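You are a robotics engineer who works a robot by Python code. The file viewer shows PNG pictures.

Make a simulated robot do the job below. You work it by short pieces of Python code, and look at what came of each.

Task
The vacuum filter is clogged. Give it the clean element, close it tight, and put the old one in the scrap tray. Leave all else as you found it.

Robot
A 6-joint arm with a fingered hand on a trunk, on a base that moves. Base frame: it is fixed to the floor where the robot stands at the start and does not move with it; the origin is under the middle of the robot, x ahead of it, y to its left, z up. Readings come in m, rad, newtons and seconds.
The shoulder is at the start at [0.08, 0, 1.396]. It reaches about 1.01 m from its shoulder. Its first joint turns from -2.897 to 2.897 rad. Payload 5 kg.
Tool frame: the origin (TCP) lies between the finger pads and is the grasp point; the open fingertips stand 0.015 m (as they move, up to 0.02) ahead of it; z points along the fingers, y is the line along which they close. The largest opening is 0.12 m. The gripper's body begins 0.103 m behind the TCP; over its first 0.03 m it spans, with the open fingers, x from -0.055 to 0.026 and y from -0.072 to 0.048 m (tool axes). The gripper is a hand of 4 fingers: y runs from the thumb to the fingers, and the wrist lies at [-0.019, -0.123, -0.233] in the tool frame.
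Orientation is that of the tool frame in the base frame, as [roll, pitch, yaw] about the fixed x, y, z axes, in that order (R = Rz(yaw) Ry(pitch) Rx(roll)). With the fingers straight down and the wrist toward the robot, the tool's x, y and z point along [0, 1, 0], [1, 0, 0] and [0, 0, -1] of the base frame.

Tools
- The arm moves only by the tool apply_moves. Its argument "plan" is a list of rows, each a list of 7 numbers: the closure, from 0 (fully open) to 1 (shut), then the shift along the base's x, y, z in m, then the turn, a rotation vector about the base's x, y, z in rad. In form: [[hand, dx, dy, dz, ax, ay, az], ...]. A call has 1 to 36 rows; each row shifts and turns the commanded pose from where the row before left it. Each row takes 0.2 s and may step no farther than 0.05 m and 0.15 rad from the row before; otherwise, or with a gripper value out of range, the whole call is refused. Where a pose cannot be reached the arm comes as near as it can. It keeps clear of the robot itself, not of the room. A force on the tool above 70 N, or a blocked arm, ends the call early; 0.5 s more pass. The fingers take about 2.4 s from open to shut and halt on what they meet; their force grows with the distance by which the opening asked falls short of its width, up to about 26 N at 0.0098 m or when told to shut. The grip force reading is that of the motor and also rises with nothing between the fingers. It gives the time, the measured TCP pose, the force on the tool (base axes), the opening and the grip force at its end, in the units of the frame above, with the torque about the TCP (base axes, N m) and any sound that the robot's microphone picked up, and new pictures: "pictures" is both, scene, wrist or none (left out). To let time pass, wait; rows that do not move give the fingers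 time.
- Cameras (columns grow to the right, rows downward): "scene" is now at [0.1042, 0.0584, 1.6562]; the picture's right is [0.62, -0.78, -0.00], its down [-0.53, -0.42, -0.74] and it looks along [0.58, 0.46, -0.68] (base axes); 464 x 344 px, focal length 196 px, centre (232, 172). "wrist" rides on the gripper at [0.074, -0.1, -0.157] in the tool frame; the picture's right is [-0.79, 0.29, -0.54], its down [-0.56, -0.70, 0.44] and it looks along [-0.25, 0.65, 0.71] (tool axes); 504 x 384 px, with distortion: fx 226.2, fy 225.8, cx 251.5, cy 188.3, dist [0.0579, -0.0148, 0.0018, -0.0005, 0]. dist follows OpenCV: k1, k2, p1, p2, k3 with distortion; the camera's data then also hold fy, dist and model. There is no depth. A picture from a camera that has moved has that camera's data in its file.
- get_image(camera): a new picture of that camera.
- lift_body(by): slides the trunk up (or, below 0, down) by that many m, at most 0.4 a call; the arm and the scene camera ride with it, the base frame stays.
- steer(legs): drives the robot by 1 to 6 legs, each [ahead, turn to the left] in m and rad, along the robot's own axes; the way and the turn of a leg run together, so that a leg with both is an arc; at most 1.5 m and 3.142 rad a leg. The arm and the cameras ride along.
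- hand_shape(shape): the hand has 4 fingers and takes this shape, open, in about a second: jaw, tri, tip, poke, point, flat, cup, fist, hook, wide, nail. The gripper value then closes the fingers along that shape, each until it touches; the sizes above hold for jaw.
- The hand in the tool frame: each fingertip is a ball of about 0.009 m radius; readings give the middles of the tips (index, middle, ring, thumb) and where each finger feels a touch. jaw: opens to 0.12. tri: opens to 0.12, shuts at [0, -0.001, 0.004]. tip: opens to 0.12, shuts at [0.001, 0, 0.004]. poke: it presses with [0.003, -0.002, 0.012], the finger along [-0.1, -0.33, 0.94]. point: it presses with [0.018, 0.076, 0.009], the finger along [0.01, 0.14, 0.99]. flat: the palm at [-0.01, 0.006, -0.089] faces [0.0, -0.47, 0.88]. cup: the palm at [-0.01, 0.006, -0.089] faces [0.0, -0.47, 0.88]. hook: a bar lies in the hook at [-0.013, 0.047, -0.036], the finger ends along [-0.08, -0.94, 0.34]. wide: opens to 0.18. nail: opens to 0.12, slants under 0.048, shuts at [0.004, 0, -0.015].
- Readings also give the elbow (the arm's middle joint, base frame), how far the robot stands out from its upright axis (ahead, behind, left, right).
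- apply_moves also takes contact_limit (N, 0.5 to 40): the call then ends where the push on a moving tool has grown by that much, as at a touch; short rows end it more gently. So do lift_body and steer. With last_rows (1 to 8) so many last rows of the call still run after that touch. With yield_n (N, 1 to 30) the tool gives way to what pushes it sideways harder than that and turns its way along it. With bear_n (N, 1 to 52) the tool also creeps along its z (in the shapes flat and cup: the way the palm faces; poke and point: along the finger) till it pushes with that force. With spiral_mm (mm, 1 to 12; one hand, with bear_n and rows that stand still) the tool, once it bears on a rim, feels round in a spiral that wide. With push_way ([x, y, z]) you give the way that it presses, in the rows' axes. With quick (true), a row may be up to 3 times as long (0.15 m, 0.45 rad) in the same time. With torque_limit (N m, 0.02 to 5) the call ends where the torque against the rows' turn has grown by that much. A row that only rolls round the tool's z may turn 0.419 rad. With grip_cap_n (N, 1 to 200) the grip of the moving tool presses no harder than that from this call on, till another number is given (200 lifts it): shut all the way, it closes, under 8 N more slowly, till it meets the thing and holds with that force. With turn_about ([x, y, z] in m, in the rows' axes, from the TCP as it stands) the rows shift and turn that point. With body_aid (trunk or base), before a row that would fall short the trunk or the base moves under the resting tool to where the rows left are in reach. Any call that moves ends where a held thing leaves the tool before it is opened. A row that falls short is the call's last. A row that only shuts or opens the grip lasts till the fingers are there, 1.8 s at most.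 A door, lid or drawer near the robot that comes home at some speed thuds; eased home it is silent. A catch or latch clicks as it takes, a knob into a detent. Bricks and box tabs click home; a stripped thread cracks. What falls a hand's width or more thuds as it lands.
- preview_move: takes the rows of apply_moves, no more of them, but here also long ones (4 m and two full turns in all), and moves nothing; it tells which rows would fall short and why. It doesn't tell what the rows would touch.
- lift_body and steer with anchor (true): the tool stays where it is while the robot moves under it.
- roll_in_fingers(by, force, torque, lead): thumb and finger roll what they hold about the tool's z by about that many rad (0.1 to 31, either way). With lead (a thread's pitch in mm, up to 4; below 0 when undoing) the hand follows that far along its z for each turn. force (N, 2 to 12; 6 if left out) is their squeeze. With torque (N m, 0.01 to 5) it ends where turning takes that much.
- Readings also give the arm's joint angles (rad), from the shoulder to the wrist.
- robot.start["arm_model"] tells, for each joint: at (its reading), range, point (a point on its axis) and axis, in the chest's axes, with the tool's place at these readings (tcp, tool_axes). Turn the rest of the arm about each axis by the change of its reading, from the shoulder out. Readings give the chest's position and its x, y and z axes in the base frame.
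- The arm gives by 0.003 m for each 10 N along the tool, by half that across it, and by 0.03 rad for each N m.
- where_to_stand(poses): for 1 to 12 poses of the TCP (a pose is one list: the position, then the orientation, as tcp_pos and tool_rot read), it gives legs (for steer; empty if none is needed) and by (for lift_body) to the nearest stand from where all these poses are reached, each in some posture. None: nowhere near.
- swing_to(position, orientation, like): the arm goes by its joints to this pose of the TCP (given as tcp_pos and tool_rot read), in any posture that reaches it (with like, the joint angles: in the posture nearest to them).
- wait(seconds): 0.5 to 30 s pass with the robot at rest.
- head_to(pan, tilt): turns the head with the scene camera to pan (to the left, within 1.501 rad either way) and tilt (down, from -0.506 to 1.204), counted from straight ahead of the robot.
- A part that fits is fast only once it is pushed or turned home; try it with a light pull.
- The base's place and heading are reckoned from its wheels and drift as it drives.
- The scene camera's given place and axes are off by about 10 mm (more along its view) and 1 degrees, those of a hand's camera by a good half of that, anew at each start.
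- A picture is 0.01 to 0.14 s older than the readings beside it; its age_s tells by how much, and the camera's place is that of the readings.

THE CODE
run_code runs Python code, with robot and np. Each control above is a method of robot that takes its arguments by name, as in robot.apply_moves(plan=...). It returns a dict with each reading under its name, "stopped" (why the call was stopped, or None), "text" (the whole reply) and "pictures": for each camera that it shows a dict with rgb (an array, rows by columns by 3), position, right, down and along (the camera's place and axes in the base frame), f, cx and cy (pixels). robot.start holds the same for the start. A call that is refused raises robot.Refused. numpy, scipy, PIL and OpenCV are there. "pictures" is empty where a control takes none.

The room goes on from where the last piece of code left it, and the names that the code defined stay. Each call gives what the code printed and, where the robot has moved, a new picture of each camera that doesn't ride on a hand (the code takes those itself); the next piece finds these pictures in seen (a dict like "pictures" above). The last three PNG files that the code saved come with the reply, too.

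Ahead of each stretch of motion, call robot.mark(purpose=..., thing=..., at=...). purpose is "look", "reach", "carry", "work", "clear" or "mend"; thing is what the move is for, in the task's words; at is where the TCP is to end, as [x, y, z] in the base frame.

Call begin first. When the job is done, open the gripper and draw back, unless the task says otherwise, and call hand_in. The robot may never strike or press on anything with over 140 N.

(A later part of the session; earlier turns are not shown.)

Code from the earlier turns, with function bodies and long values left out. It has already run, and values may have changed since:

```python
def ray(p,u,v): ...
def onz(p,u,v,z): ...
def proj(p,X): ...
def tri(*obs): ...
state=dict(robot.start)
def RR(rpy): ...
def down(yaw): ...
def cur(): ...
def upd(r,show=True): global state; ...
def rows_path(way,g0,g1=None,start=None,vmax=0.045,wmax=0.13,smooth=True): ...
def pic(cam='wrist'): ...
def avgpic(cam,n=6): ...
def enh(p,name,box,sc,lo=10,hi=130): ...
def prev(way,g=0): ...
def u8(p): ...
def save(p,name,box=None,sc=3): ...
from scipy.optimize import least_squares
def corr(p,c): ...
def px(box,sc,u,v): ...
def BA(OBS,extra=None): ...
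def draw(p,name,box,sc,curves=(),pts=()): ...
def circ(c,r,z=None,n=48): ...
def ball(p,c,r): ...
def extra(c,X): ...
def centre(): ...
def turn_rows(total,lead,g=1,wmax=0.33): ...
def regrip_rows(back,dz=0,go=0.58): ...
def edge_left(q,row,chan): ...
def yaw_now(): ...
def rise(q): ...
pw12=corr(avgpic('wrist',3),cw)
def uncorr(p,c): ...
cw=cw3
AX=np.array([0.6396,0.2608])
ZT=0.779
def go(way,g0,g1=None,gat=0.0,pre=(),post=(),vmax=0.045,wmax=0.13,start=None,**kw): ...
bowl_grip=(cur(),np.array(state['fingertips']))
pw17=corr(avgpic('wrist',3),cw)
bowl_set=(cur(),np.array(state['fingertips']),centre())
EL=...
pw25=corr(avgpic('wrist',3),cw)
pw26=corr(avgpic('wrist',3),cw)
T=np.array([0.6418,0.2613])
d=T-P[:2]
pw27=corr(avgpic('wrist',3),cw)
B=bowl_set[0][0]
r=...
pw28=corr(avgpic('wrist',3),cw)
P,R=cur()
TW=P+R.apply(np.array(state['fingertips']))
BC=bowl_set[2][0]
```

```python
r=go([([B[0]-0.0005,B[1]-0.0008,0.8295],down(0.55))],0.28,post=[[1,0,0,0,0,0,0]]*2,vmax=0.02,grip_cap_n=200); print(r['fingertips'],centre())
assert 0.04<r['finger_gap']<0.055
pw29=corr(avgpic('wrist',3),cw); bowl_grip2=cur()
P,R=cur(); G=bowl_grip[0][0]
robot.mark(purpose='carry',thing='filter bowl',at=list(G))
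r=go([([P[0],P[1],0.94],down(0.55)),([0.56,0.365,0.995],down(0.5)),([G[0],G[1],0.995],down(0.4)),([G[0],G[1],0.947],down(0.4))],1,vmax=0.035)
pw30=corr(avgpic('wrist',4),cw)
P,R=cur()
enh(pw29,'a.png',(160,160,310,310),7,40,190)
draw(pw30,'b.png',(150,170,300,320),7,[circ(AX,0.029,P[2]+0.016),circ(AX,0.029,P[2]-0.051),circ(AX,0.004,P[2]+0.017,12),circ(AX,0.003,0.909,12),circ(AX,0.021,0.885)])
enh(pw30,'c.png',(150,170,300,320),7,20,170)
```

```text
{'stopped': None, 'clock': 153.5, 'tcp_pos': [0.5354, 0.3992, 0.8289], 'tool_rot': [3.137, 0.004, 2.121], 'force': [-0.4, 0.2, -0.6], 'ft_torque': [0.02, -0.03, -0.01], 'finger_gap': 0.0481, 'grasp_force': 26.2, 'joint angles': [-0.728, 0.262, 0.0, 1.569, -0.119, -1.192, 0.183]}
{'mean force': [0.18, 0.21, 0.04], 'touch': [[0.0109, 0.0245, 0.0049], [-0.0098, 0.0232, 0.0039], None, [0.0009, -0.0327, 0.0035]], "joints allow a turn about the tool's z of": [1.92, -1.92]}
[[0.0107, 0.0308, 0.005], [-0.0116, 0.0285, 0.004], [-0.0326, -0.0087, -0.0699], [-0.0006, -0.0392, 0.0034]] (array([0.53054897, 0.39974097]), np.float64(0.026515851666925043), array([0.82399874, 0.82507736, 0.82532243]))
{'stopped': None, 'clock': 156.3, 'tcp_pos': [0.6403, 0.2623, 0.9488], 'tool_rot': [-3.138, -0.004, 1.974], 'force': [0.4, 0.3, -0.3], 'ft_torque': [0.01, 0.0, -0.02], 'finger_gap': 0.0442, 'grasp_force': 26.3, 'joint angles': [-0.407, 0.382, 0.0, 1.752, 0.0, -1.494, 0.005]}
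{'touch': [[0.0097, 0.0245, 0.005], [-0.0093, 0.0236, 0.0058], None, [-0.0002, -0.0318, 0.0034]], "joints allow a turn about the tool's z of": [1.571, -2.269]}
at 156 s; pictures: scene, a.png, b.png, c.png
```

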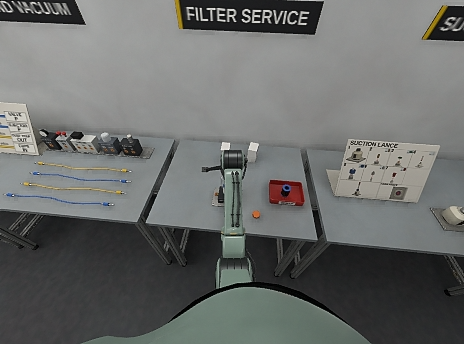

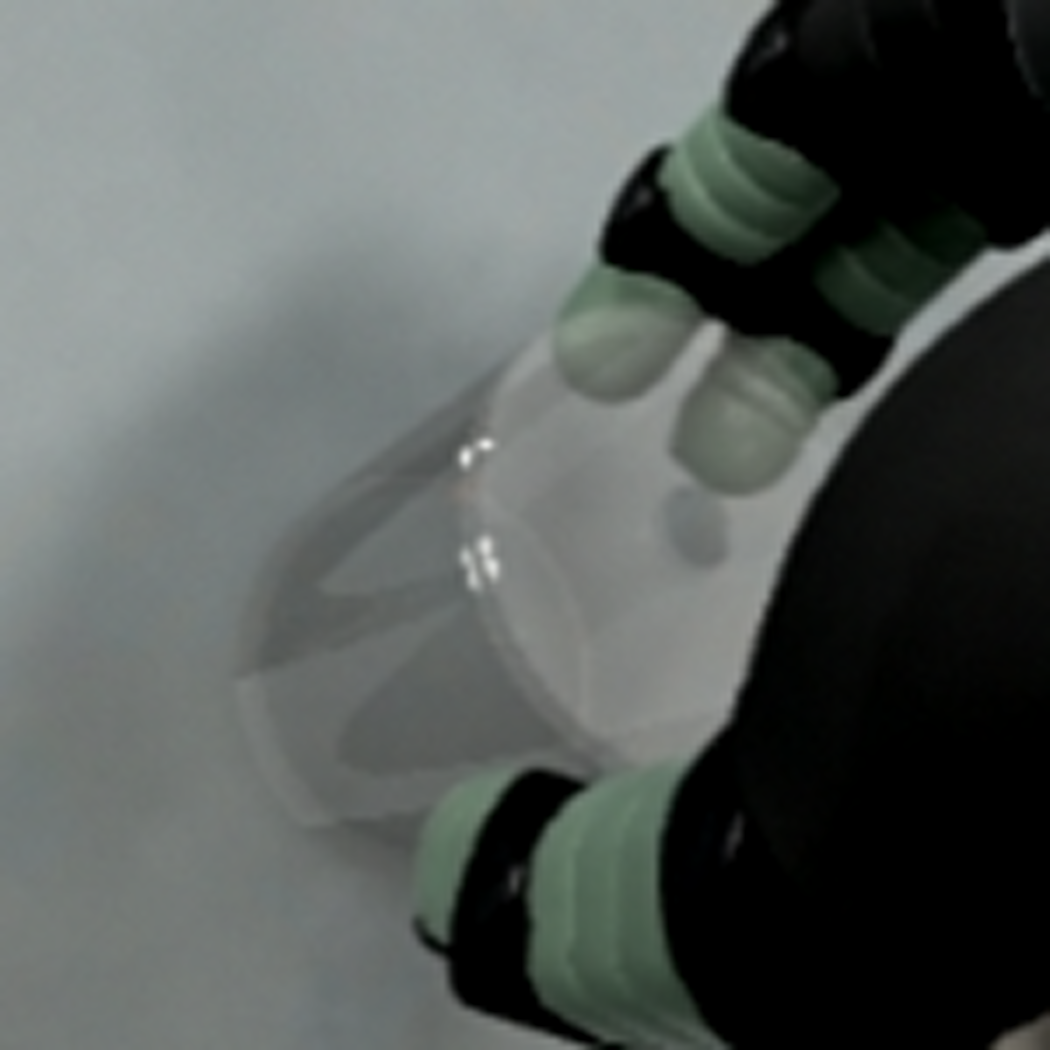

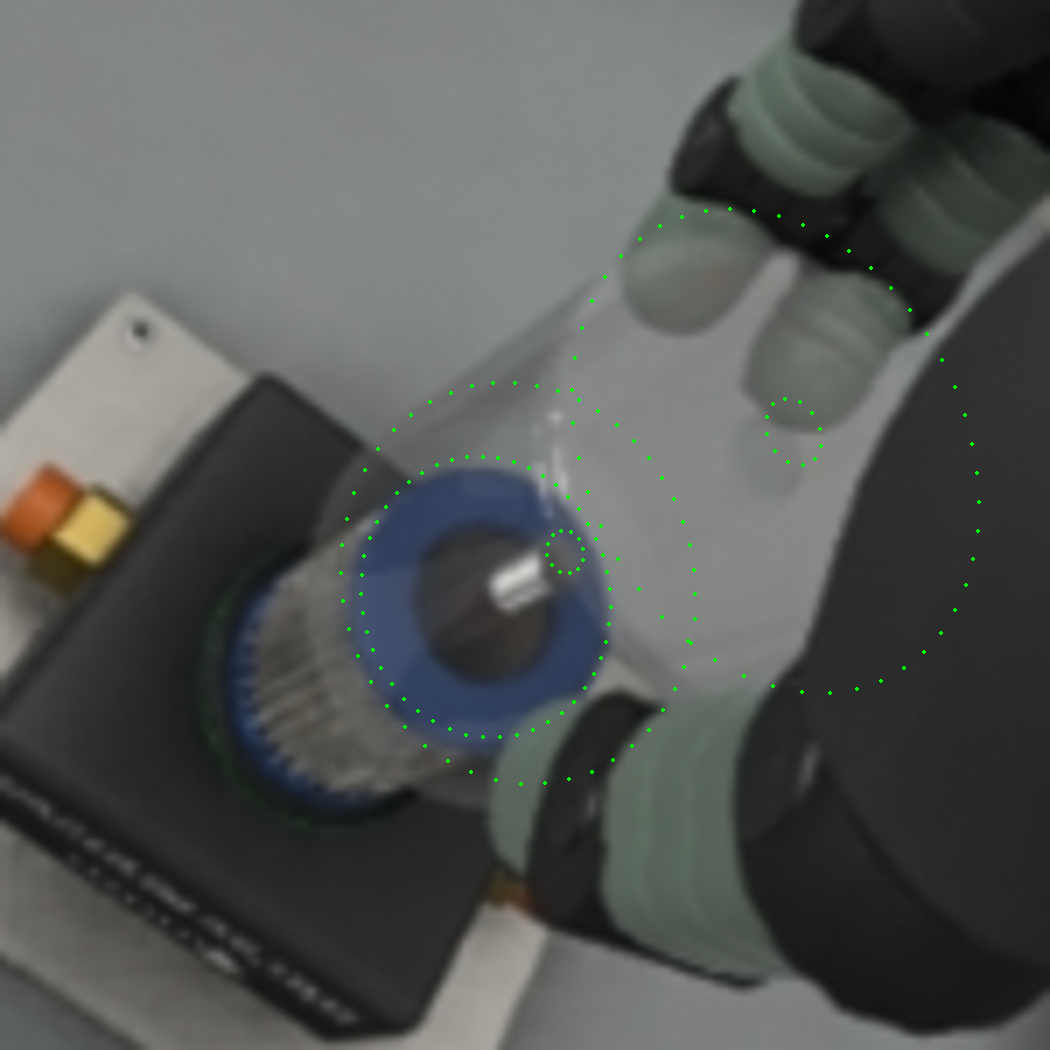

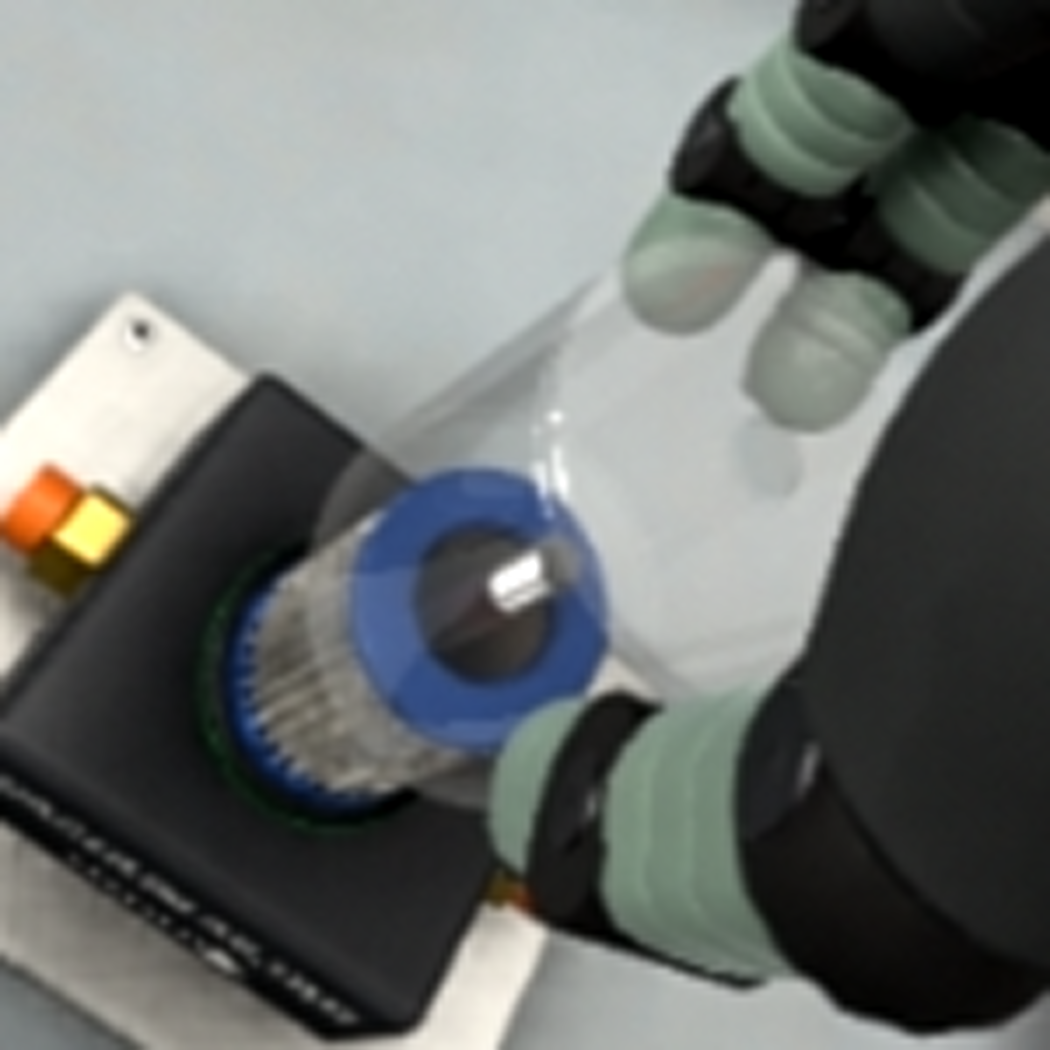

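```python
def tool_cam():
    # camera in the tool frame
    P,R=cur(); q=dict(pw30); q['position']=R.inv().apply(pw30['position']-P)
    for k_ in ('right','down','along'): q[k_]=R.inv().apply(pw30[k_])
    return q
TC=tool_cam()
def fitc(pts,z,R0=None):
    Q=np.array([onz(TC,u,v,z)[:2] for u,v in pts])
    s=least_squares(lambda c:np.linalg.norm(Q-c[:2],axis=1)-(R0 or c[2]),[0,0,0.03]); return s.x.round(4),np.abs(s.fun).max().round(4)
print('hole old',onz(TC,*px((160,160),7,712,510),-0.017),'new',onz(TC,*px((150,170),7,770,460),-0.018))
enh(pw17,'a.png',(185,215,245,295),12,15,110); enh(pw30,'b.png',(185,215,245,295),12,15,130)
print('old',fitc([px((160,160),7,*a) for a in [(258,650),(275,570),(310,505),(275,745),(330,815),(400,855)]],0.051,0.029))
print('new',fitc([px((150,170),7,*a) for a in [(310,560),(330,490),(312,620),(330,690),(375,765),(430,795),(480,808)]],0.050,0.029))
```

```text
hole old [ 0.00014196 -0.00321939 -0.017     ] new [ 0.00134329 -0.00707966 -0.018     ]
old (array([-0.0001, -0.003 ,  0.03  ]), np.float64(0.0005))
new (array([ 0.0017, -0.0064,  0.03  ]), np.float64(0.0007))
at 156 s; pictures: a.png, b.png
```

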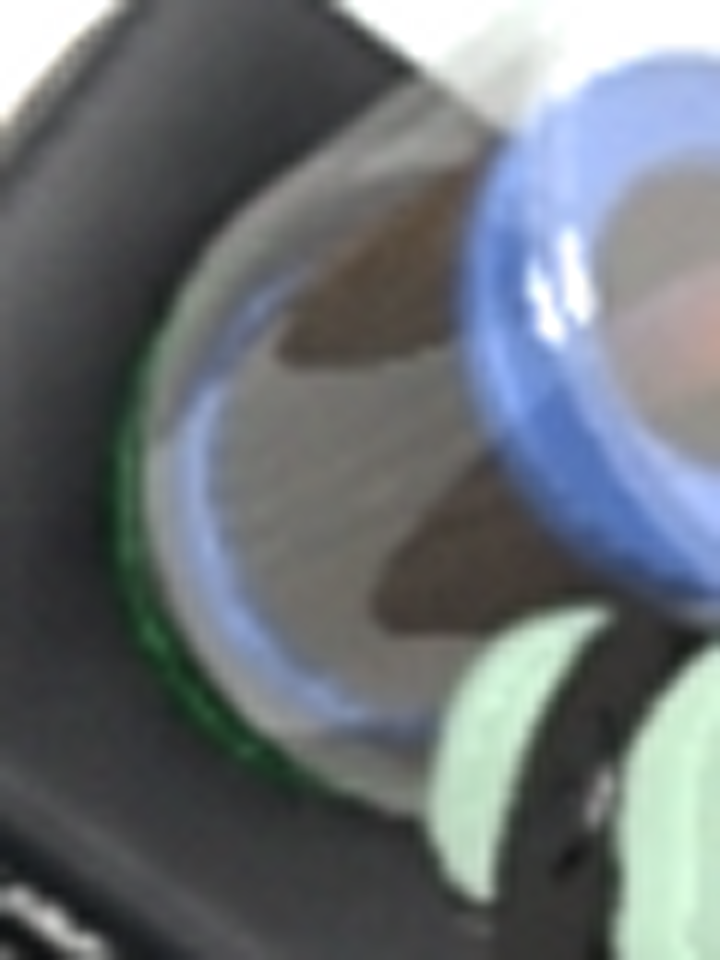

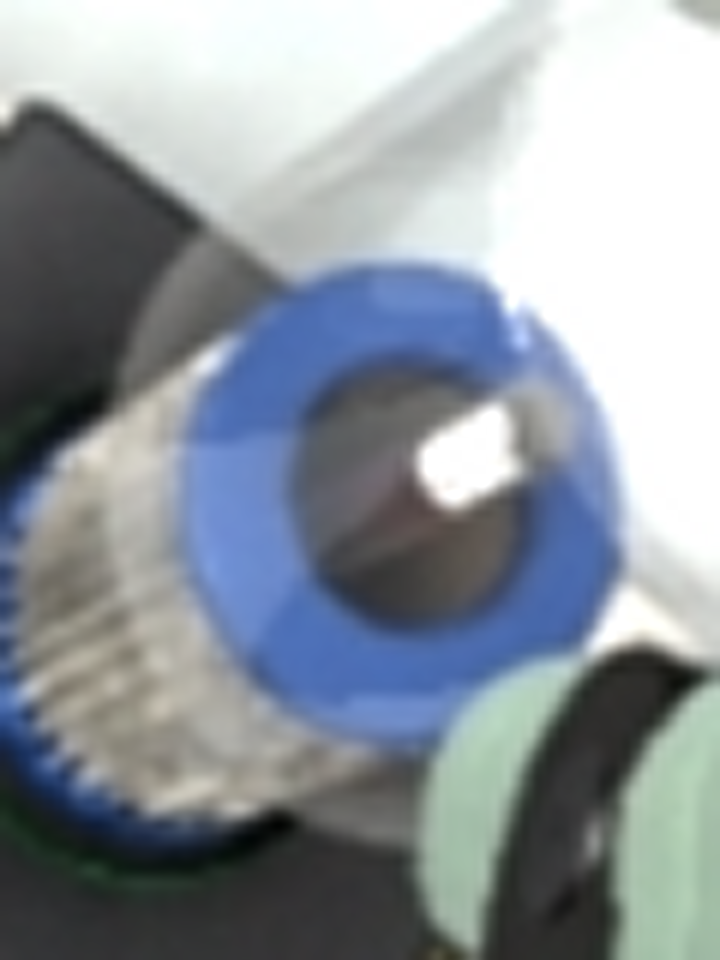

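```python
rows=[[1,0.0018,-0.0006,-0.003,0,0,0],[1,0.0012,-0.0005,-0.005,0,0,0]]+[[1,0,0,-0.005,0,0,0]]*7+[[1,0,0,-0.004,0,0,0]]
r=upd(robot.apply_moves(plan=rows,contact_limit=4))
pw31=corr(avgpic('wrist',4),cw); P,R=cur()
def axline(q,c,z0,z1): return np.array([[c[0],c[1],z] for z in np.linspace(z0,z1,15)])
draw(pw31,'a.png',(180,190,290,300),10,[circ(AX,0.003,0.909,12),circ(AX,0.021,0.885)])
enh(pw31,'b.png',(180,190,290,300),10,20,170)
```

```text
{'stopped': None, 'clock': 158.7, 'tcp_pos': [0.6422, 0.2604, 0.9003], 'tool_rot': [-3.138, -0.002, 1.974], 'force': [-0.2, -0.3, -1.4], 'ft_torque': [0.01, 0.02, 0.01], 'finger_gap': 0.0442, 'grasp_force': 26.2, 'joint angles': [-0.401, 0.344, 0.0, 1.663, 0.002, -1.365, 0.0]}
{'touch': [[0.0098, 0.0244, 0.0056], [-0.0095, 0.0231, 0.0052], None, [0.0, -0.0317, 0.0037]], "joints allow a turn about the tool's z of": [2.269, -2.094]}
at 159 s; pictures: scene, a.png, b.png
```

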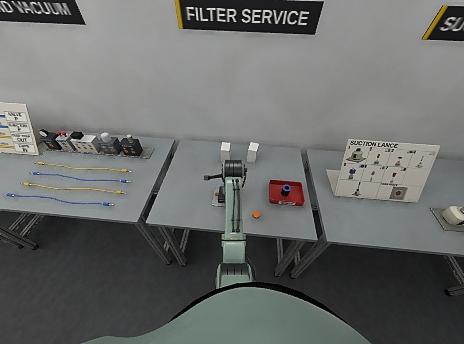

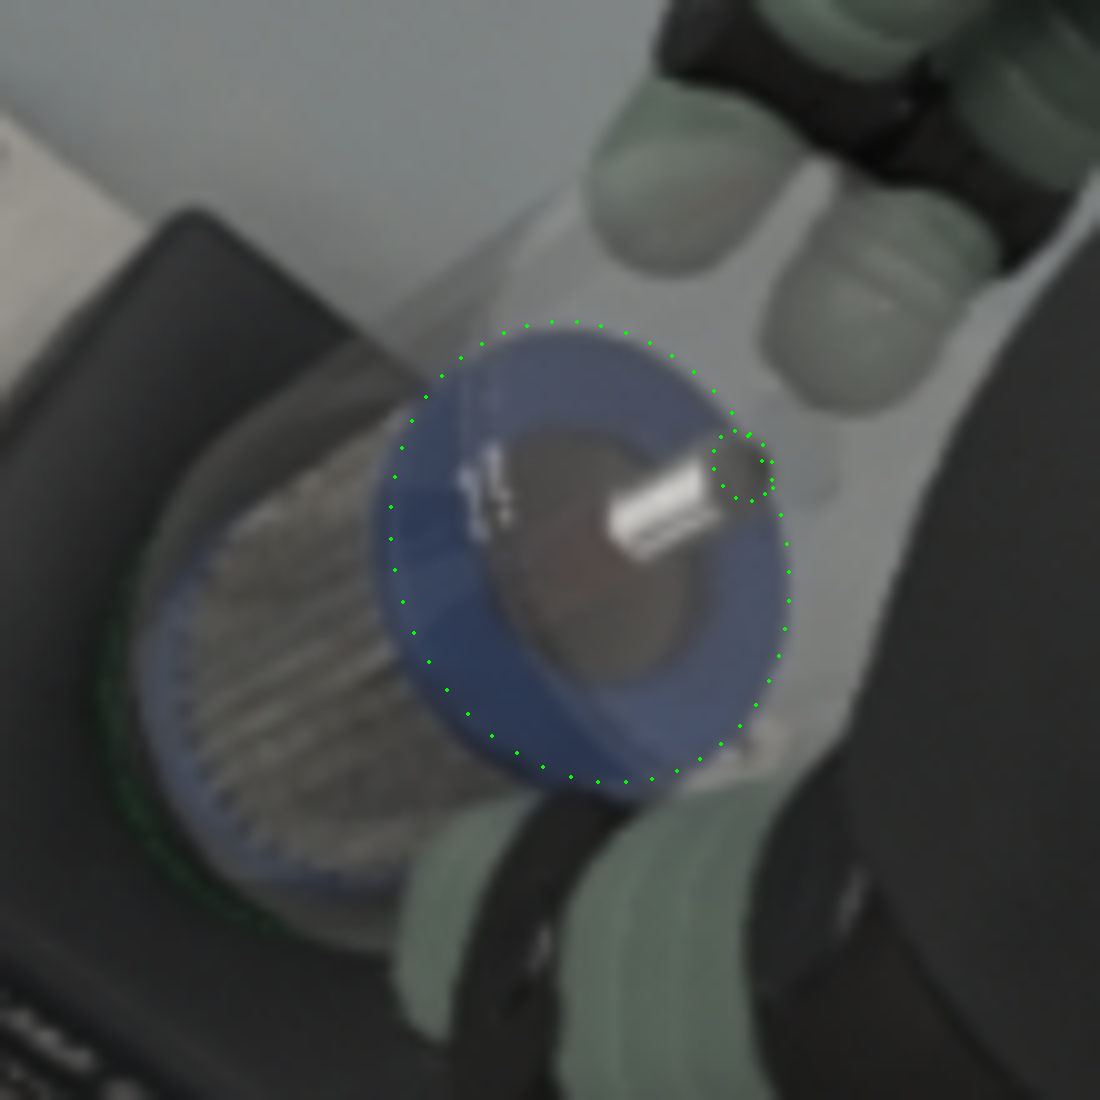

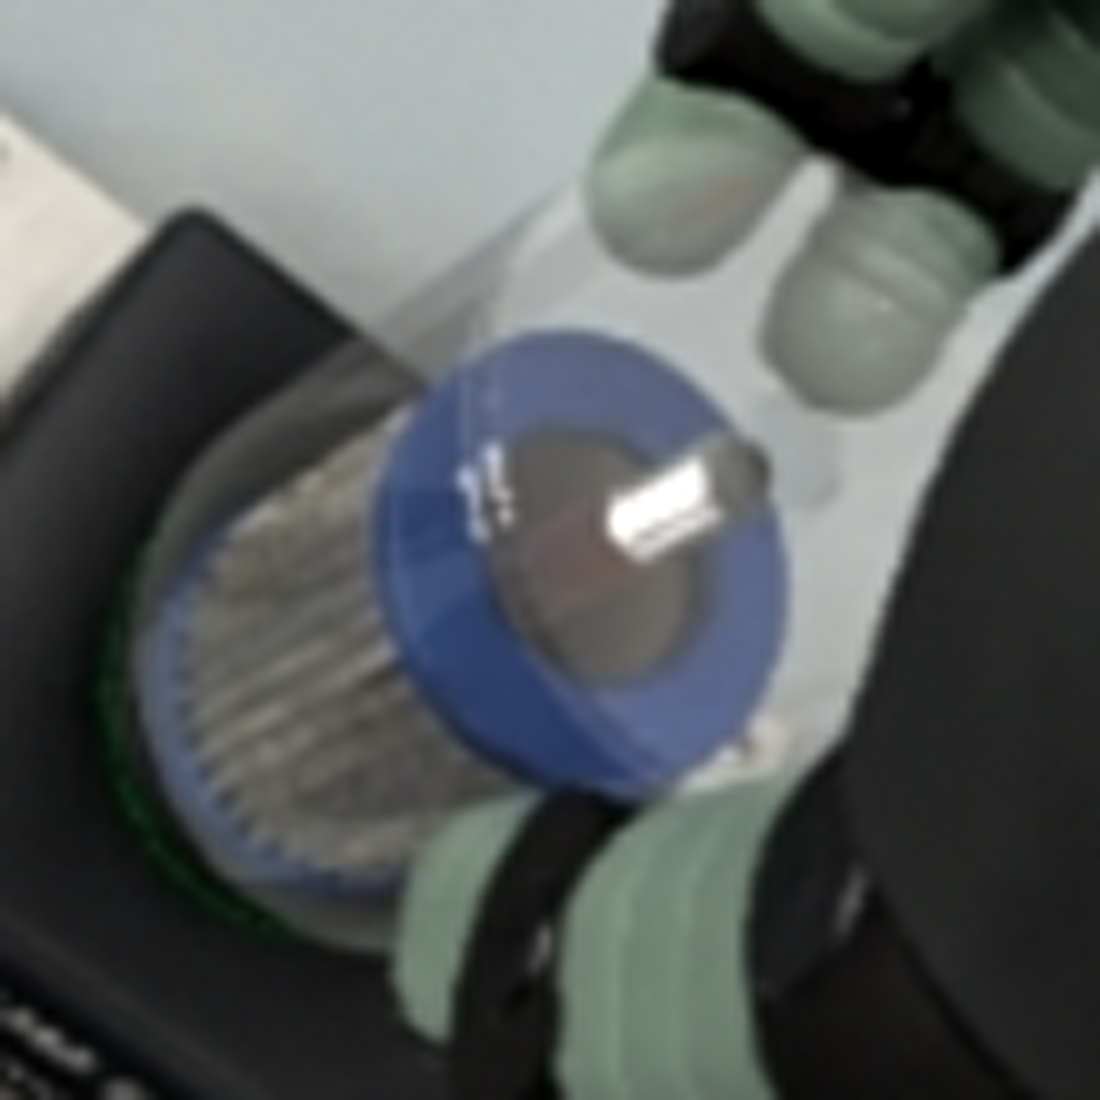

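```python
rows=[[1,0.0012,0.0002,-0.001,0,0,0]]+[[1,0,0,-0.0025,0,0,0]]*11
r=upd(robot.apply_moves(plan=rows,contact_limit=8))
pw32=corr(avgpic('wrist',4),cw)
enh(pw32,'a.png',(160,160,310,310),7,10,170)
```

```text
{'stopped': "stopped in row 12: the force on the tool changed by as much as was asked; the commanded pose now lies on the row's line, as far along as the tool got", 'clock': 161.9, 'tcp_pos': [0.6435, 0.2607, 0.879], 'tool_rot': [-3.14, -0.002, 1.974], 'force': [0.1, 0.2, 1.2], 'ft_torque': [0.03, -0.06, 0.0], 'finger_gap': 0.0445, 'grasp_force': 26.2, 'joint angles': [-0.4, 0.328, 0.0, 1.616, 0.003, -1.3, -0.002]}
{'touch': [[0.0097, 0.0244, 0.0046], [-0.01, 0.023, 0.0038], None, [0.0017, -0.0318, 0.003]], "joints allow a turn about the tool's z of": [2.094, -1.92], 'stopped in row 12': "the force on the tool changed by as much as was asked; the commanded pose now lies on the row's line, as far along as the tool got"}
at 162 s; pictures: scene, a.png
```

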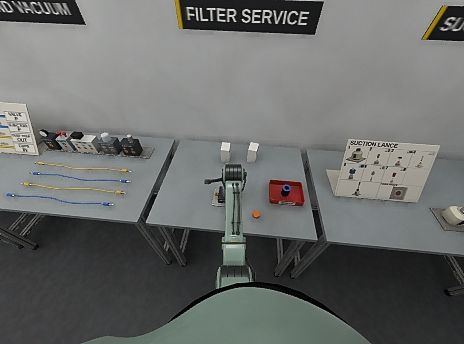

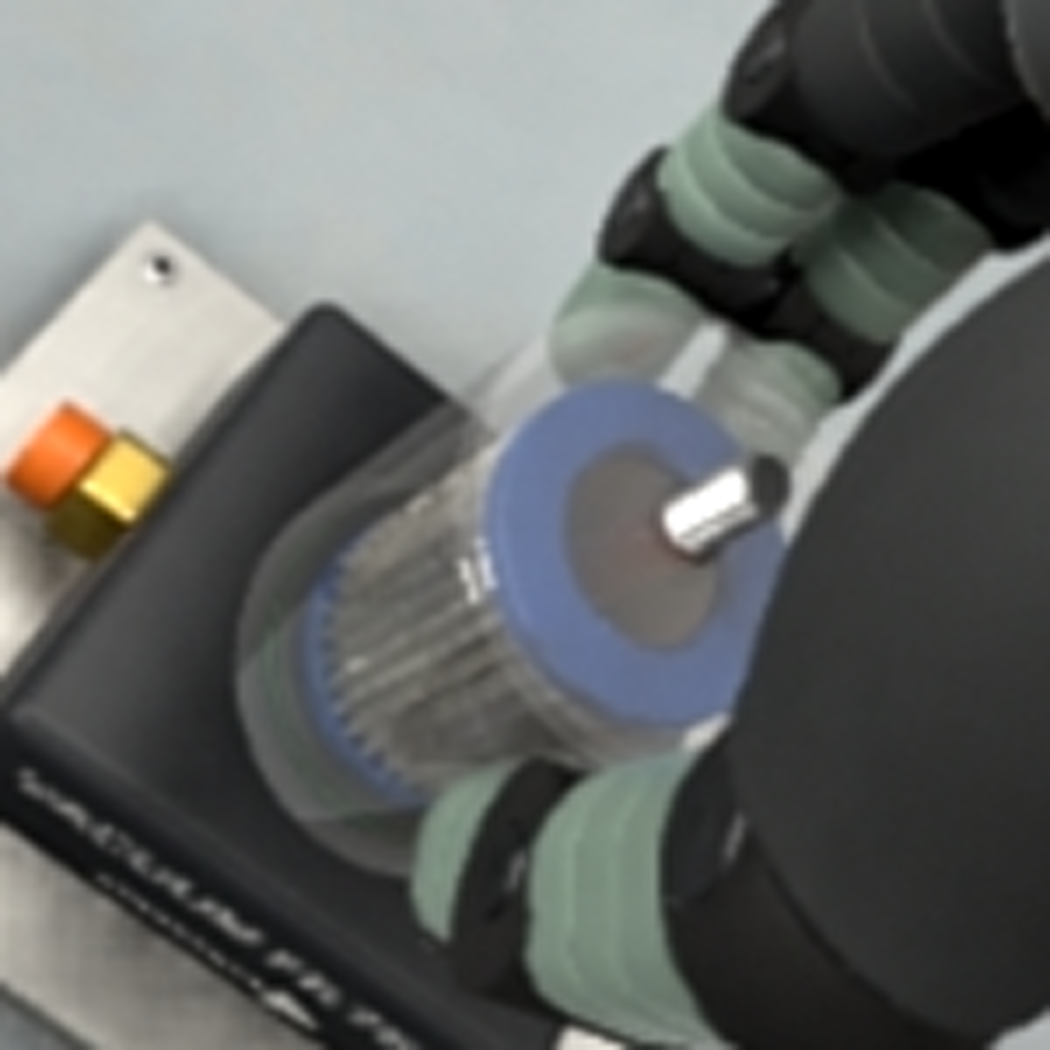

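```python
robot.mark(purpose='clear',thing='filter bowl',at=[*AX,0.95])
upd(robot.apply_moves(plan=[[0.28,0,0,0,0,0,0]]),False)
P,R=cur(); N=np.array([0.5995,0.094])
robot.mark(purpose='reach',thing='bowl nut',at=[*N,0.797])
r=go([([P[0],P[1],0.955],down(0.4)),([0.61,0.14,0.945],down(0.6)),([*N,0.89],down(0.75)),([*N,0.83],down(0.75))],0.28,0.48,0.45)
pw33=corr(avgpic('wrist',3),cw)
P,R=cur(); TW=P+R.apply(np.array(state['fingertips']))
draw(pw33,'a.png',(170,180,300,310),8,[circ(N,0.0175,0.797),circ(N,0.0175,ZT)]+[ball(pw33,t,0.009) for t in TW[[0,1,3]]])
save(pw33,'b.png',None,2.5)
```

```text
{'stopped': None, 'clock': 166.0, 'tcp_pos': [0.6009, 0.0937, 0.8294], 'tool_rot': [3.138, -0.002, 2.318], 'force': [0.9, 0.4, 0.3], 'ft_torque': [0.01, -0.02, -0.01], 'finger_gap': 0.0609, 'grasp_force': 0.1, 'joint angles': [0.01, 0.169, 0.0, 1.695, 0.438, -1.382, -0.733]}
{"joints allow a turn about the tool's z of": [2.443, -1.571]}
at 166 s; pictures: scene, a.png, b.png
```

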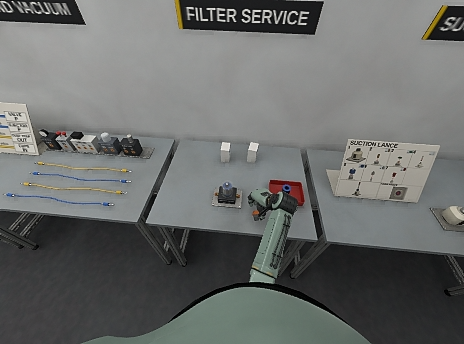

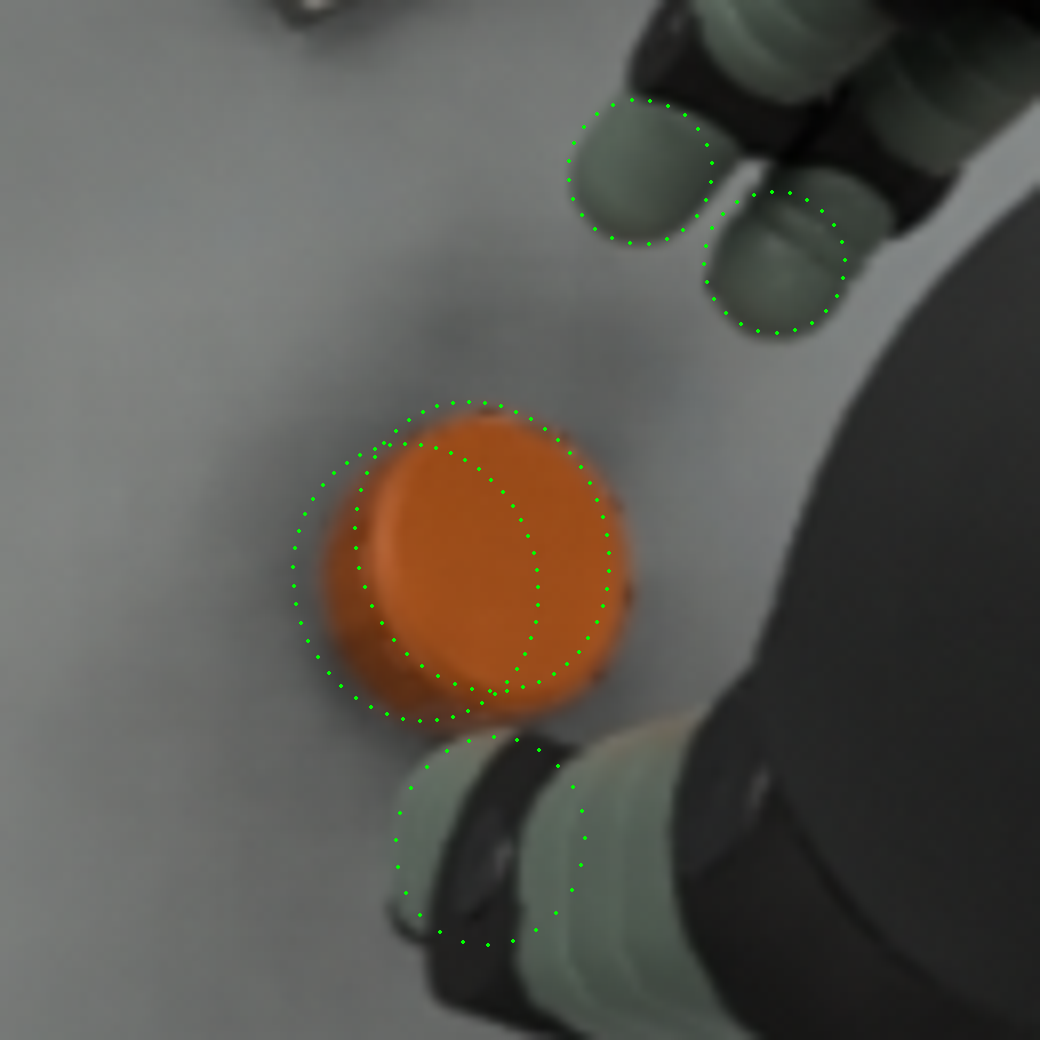

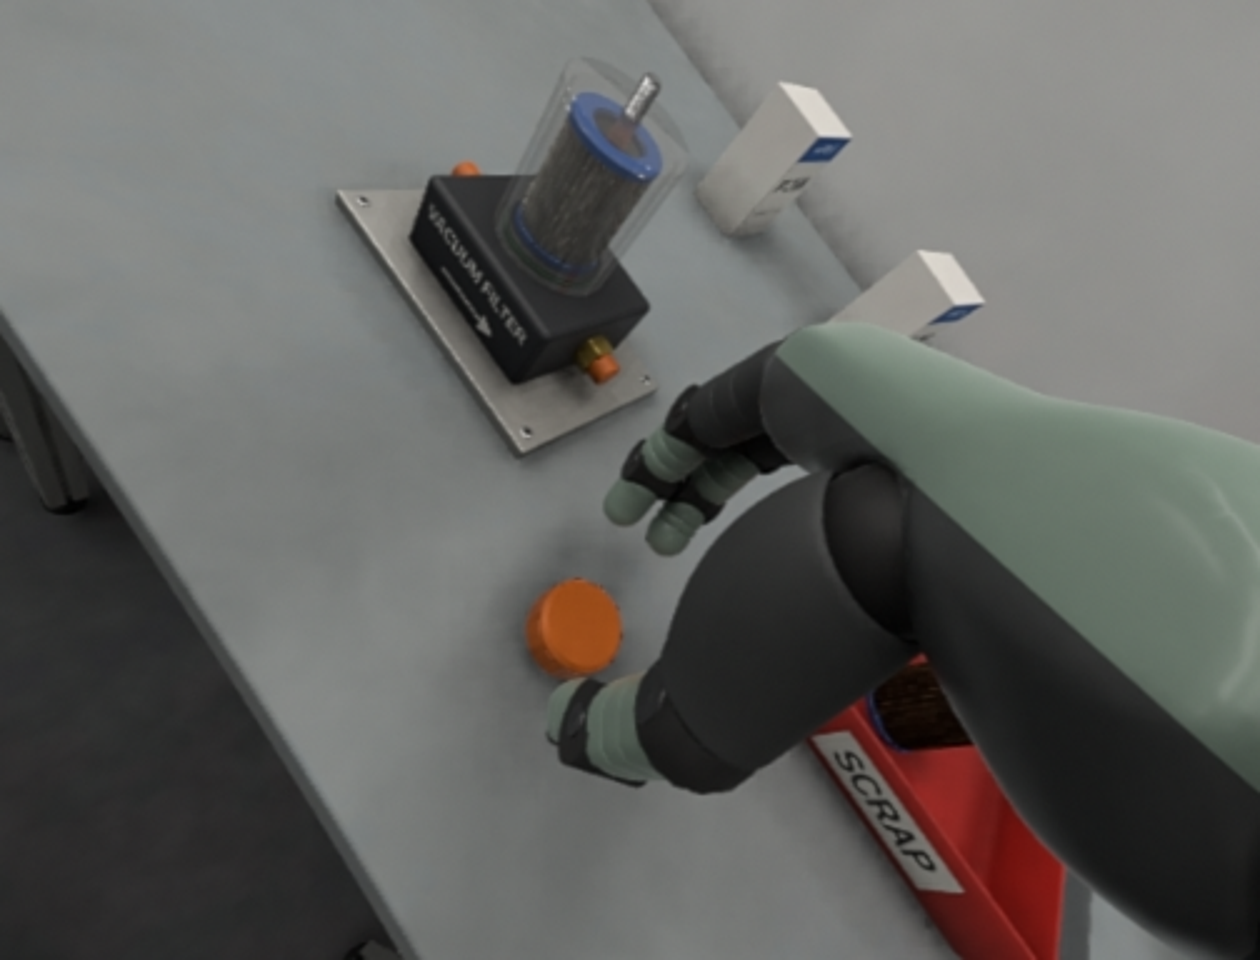

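```python
u,v=px((170,180),8,502,562)
for z in (0.796,0.798,0.80): print(onz(pw33,u,v-1.0,z))
Nc=onz(pw33,u,v-1.0,0.798)[:2]
r=go([([Nc[0]+0.0005,Nc[1]+0.0005,0.7975],down(0.75))],0.52,post=[[1,0,0,0,0,0,0]]*2,vmax=0.015); print(r['fingertips'],centre())
pw34=corr(avgpic('wrist',3),cw); nut_grip2=cur()
enh(pw34,'a.png',(165,180,295,310),8,10,170)
```

```text
[0.6014514  0.09197074 0.796     ]
[0.60019303 0.09184442 0.798     ]
[0.59893466 0.09171809 0.8       ]
{'stopped': None, 'clock': 169.0, 'tcp_pos': [0.6, 0.0928, 0.7977], 'tool_rot': [-3.14, 0.005, 2.317], 'force': [-0.7, 0.0, -0.2], 'ft_torque': [0.02, 0.05, 0.0], 'finger_gap': 0.027, 'grasp_force': 24.1, 'joint angles': [0.009, 0.159, 0.0, 1.62, 0.438, -1.3, -0.771]}
{'mean force': [0.24, -0.12, -0.03], 'touch': [[0.0092, 0.0161, 0.0052], [-0.0071, 0.0156, 0.0037], None, [-0.0004, -0.0176, 0.0034]], "joints allow a turn about the tool's z of": [2.793, -2.443]}
[[0.0126, 0.0208, 0.0048], [-0.0102, 0.0211, 0.0045], [-0.033, -0.0085, -0.0703], [0.0001, -0.0254, 0.0028]] (array([0.59878305, 0.09288636]), np.float64(0.015582610688968821), array([0.79280394, 0.79321746, 0.79493999]))
at 169 s; pictures: scene, a.png
```

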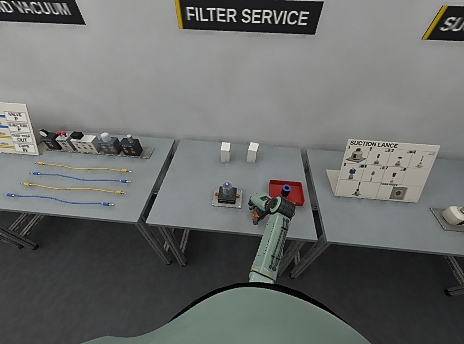

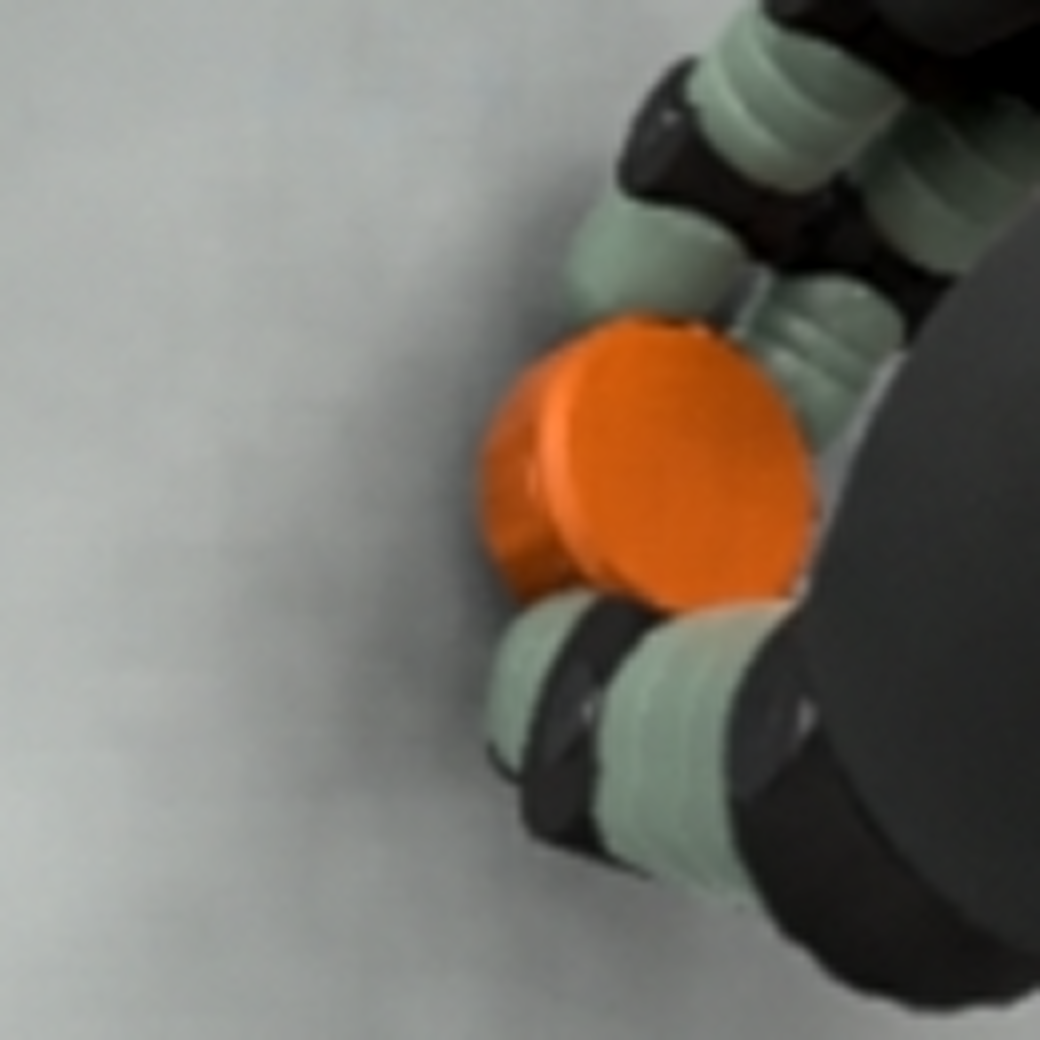

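```python
P,R=cur()
robot.mark(purpose='carry',thing='bowl nut',at=[0.640,0.262,0.92])
r=go([([P[0],P[1],0.90],down(1.0)),([0.615,0.15,0.965],down(1.4)),([0.640,0.262,0.972],down(2.1)),([0.640,0.262,0.952],down(2.1))],1,vmax=0.04)
pw35=corr(avgpic('wrist',4),cw); enh(pw35,'a.png',(190,200,290,300),10,10,170)
enh(pw12,'b.png',(190,200,290,300),10,10,170)
```

```text
{'stopped': None, 'clock': 172.3, 'tcp_pos': [0.6405, 0.2616, 0.953], 'tool_rot': [-3.137, 0.0, -2.61], 'force': [-0.1, -0.9, -0.4], 'ft_torque': [0.03, 0.01, -0.01], 'finger_gap': 0.0244, 'grasp_force': 25.8, 'joint angles': [-0.255, 0.808, 0.0, 1.005, 0.663, -1.93, -1.646]}
{'touch': [[0.0095, 0.0152, 0.0051], [-0.0077, 0.015, 0.0043], None, [0.0005, -0.0174, 0.0034]], "joints allow a turn about the tool's z of": [3.316, -0.524]}
at 172 s; pictures: scene, a.png, b.png
```

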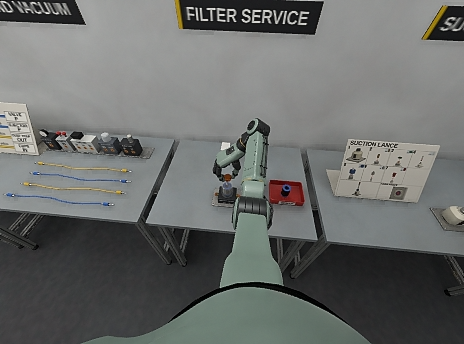

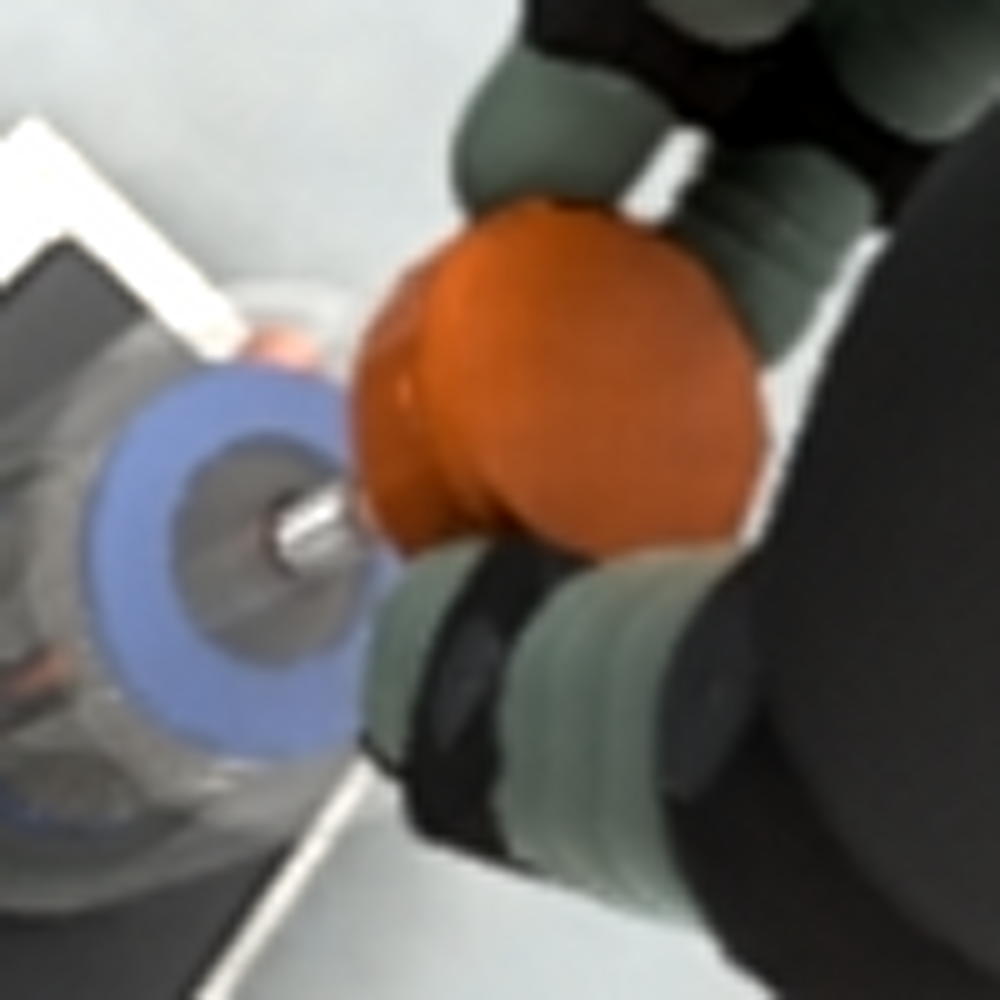

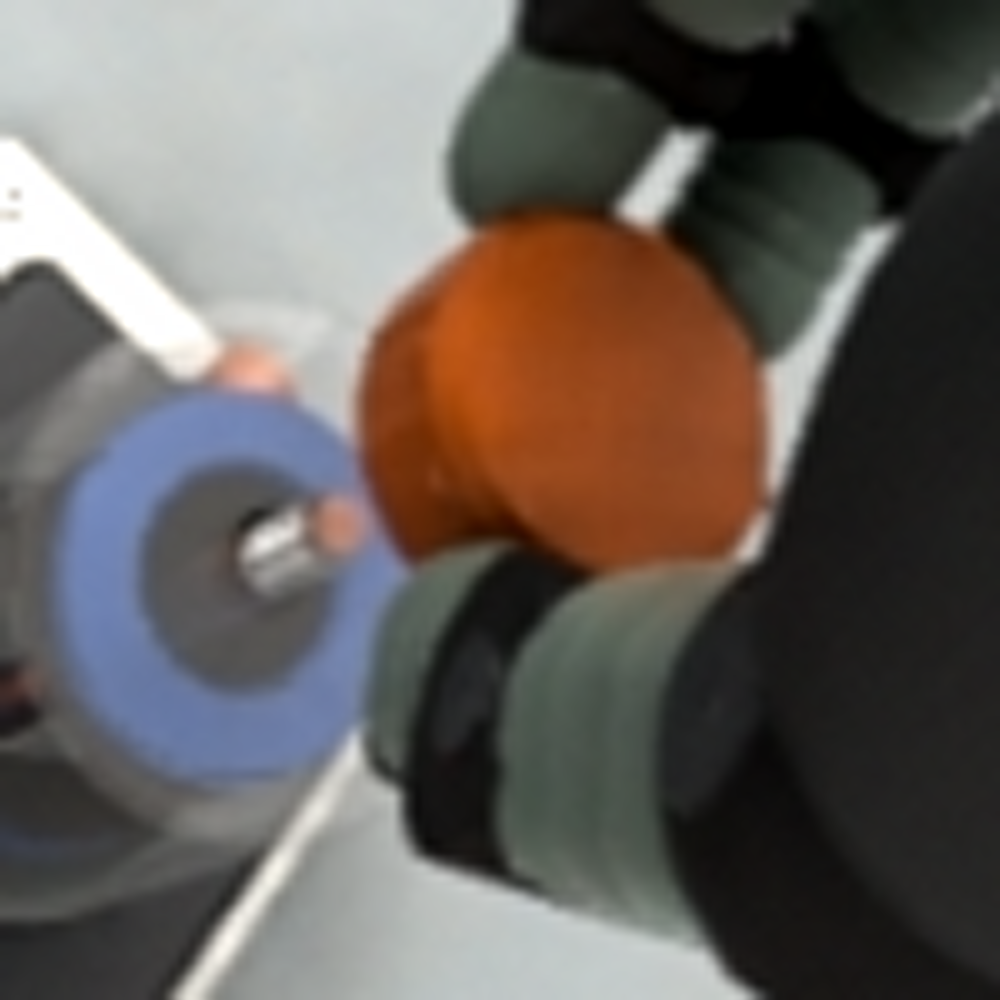

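```python
r=upd(robot.apply_moves(plan=[[1,0,0,-0.005,0,0,0]]*4+[[1,0,0,-0.002,0,0,0]]*10,contact_limit=4))
pw36=corr(avgpic('wrist',3),cw); enh(pw36,'a.png',(165,180,295,310),8,10,170); print(rise(pw36))
```

```text
{'stopped': "stopped in row 12: the force on the tool changed by as much as was asked; the commanded pose now lies on the row's line, as far along as the tool got", 'clock': 175.1, 'tcp_pos': [0.64, 0.2622, 0.9199], 'tool_rot': [3.141, -0.002, -2.608], 'force': [0.4, 1.5, 0.6], 'ft_torque': [0.12, 0.08, -0.01], 'finger_gap': 0.0242, 'grasp_force': 25.7, 'joint angles': [-0.253, 0.801, 0.0, 0.92, 0.649, -1.859, -1.702]}
{'touch': [[0.0091, 0.016, 0.0054], [-0.0077, 0.0153, 0.0043], None, [0.0011, -0.0176, 0.0036]], "joints allow a turn about the tool's z of": [3.491, -0.349], 'stopped in row 12': "the force on the tool changed by as much as was asked; the commanded pose now lies on the row's line, as far along as the tool got"}
(np.float64(0.9094), np.float64(0.8856), np.float64(0.0238))
at 175 s; pictures: scene, a.png
```

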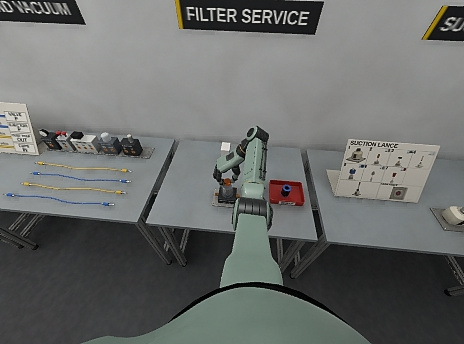

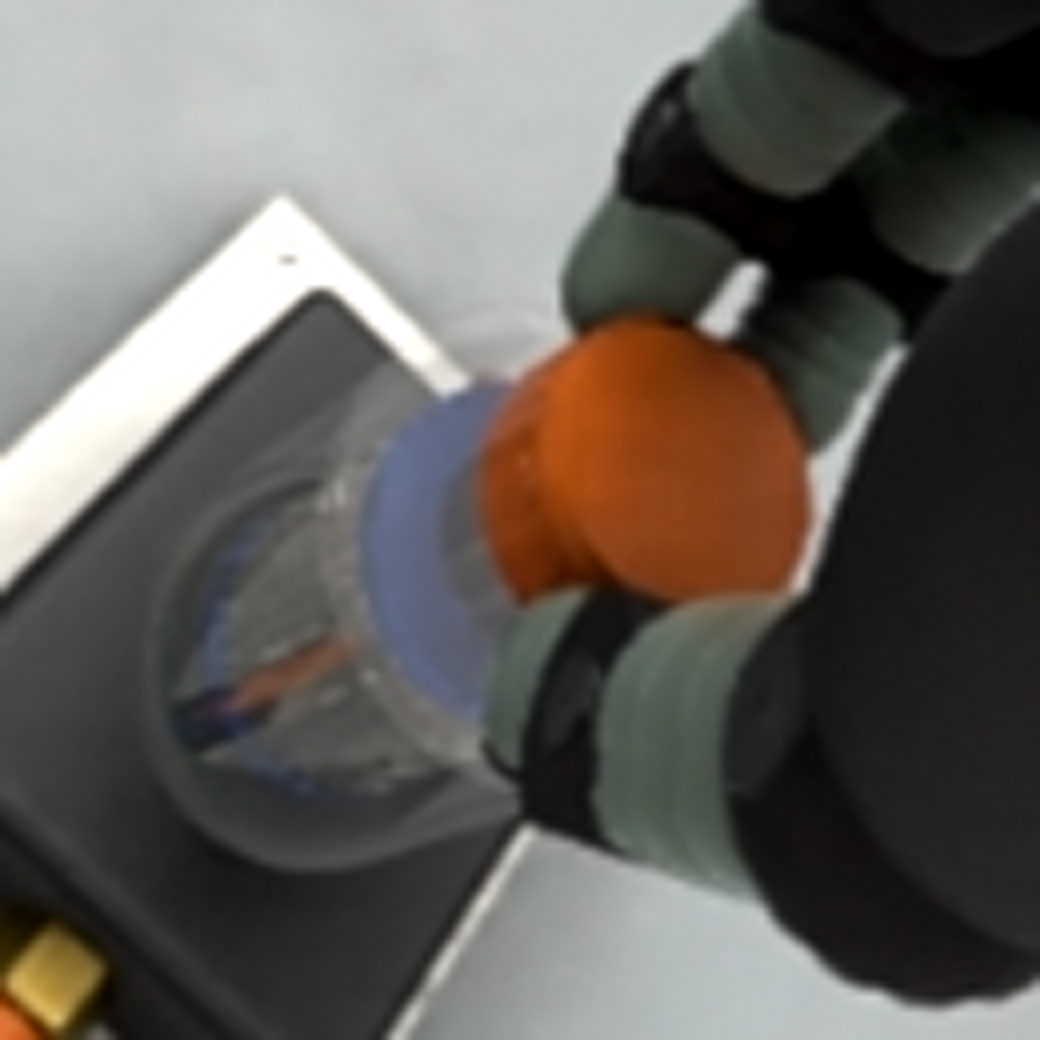

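```python
robot.mark(purpose='work',thing='screw the bowl nut tight',at=[0.640,0.262,0.914])
rows=turn_rows(-3.3,0.001); rows[0][3]-=0.0012; rows[1][3]-=0.001
r=upd(robot.apply_moves(plan=rows,torque_limit=0.25)); tin=-(yaw_now()-2.1); print(tin)
pw37=corr(avgpic('wrist',3),cw); enh(pw37,'a.png',(165,180,295,310),8,10,170); print(rise(pw37))
```

```text
{'stopped': None, 'clock': 177.9, 'tcp_pos': [0.6402, 0.2611, 0.9199], 'tool_rot': [-3.141, -0.006, 0.37], 'force': [-3.0, -0.7, 2.2], 'ft_torque': [-0.12, -0.03, 0.01], 'finger_gap': 0.0241, 'grasp_force': 26.1, 'joint angles': [-0.637, 0.661, 0.0, 1.18, -0.674, -1.943, 1.62]}
{'touch': [[0.0087, 0.0143, 0.0044], [-0.0091, 0.0145, 0.0043], None, [-0.0018, -0.019, 0.0031]], "joints allow a turn about the tool's z of": [0.175, -3.665]}
3.3007963267948965
(np.float64(0.9062), np.float64(0.8843), np.float64(0.0219))
at 178 s; pictures: scene, a.png
```

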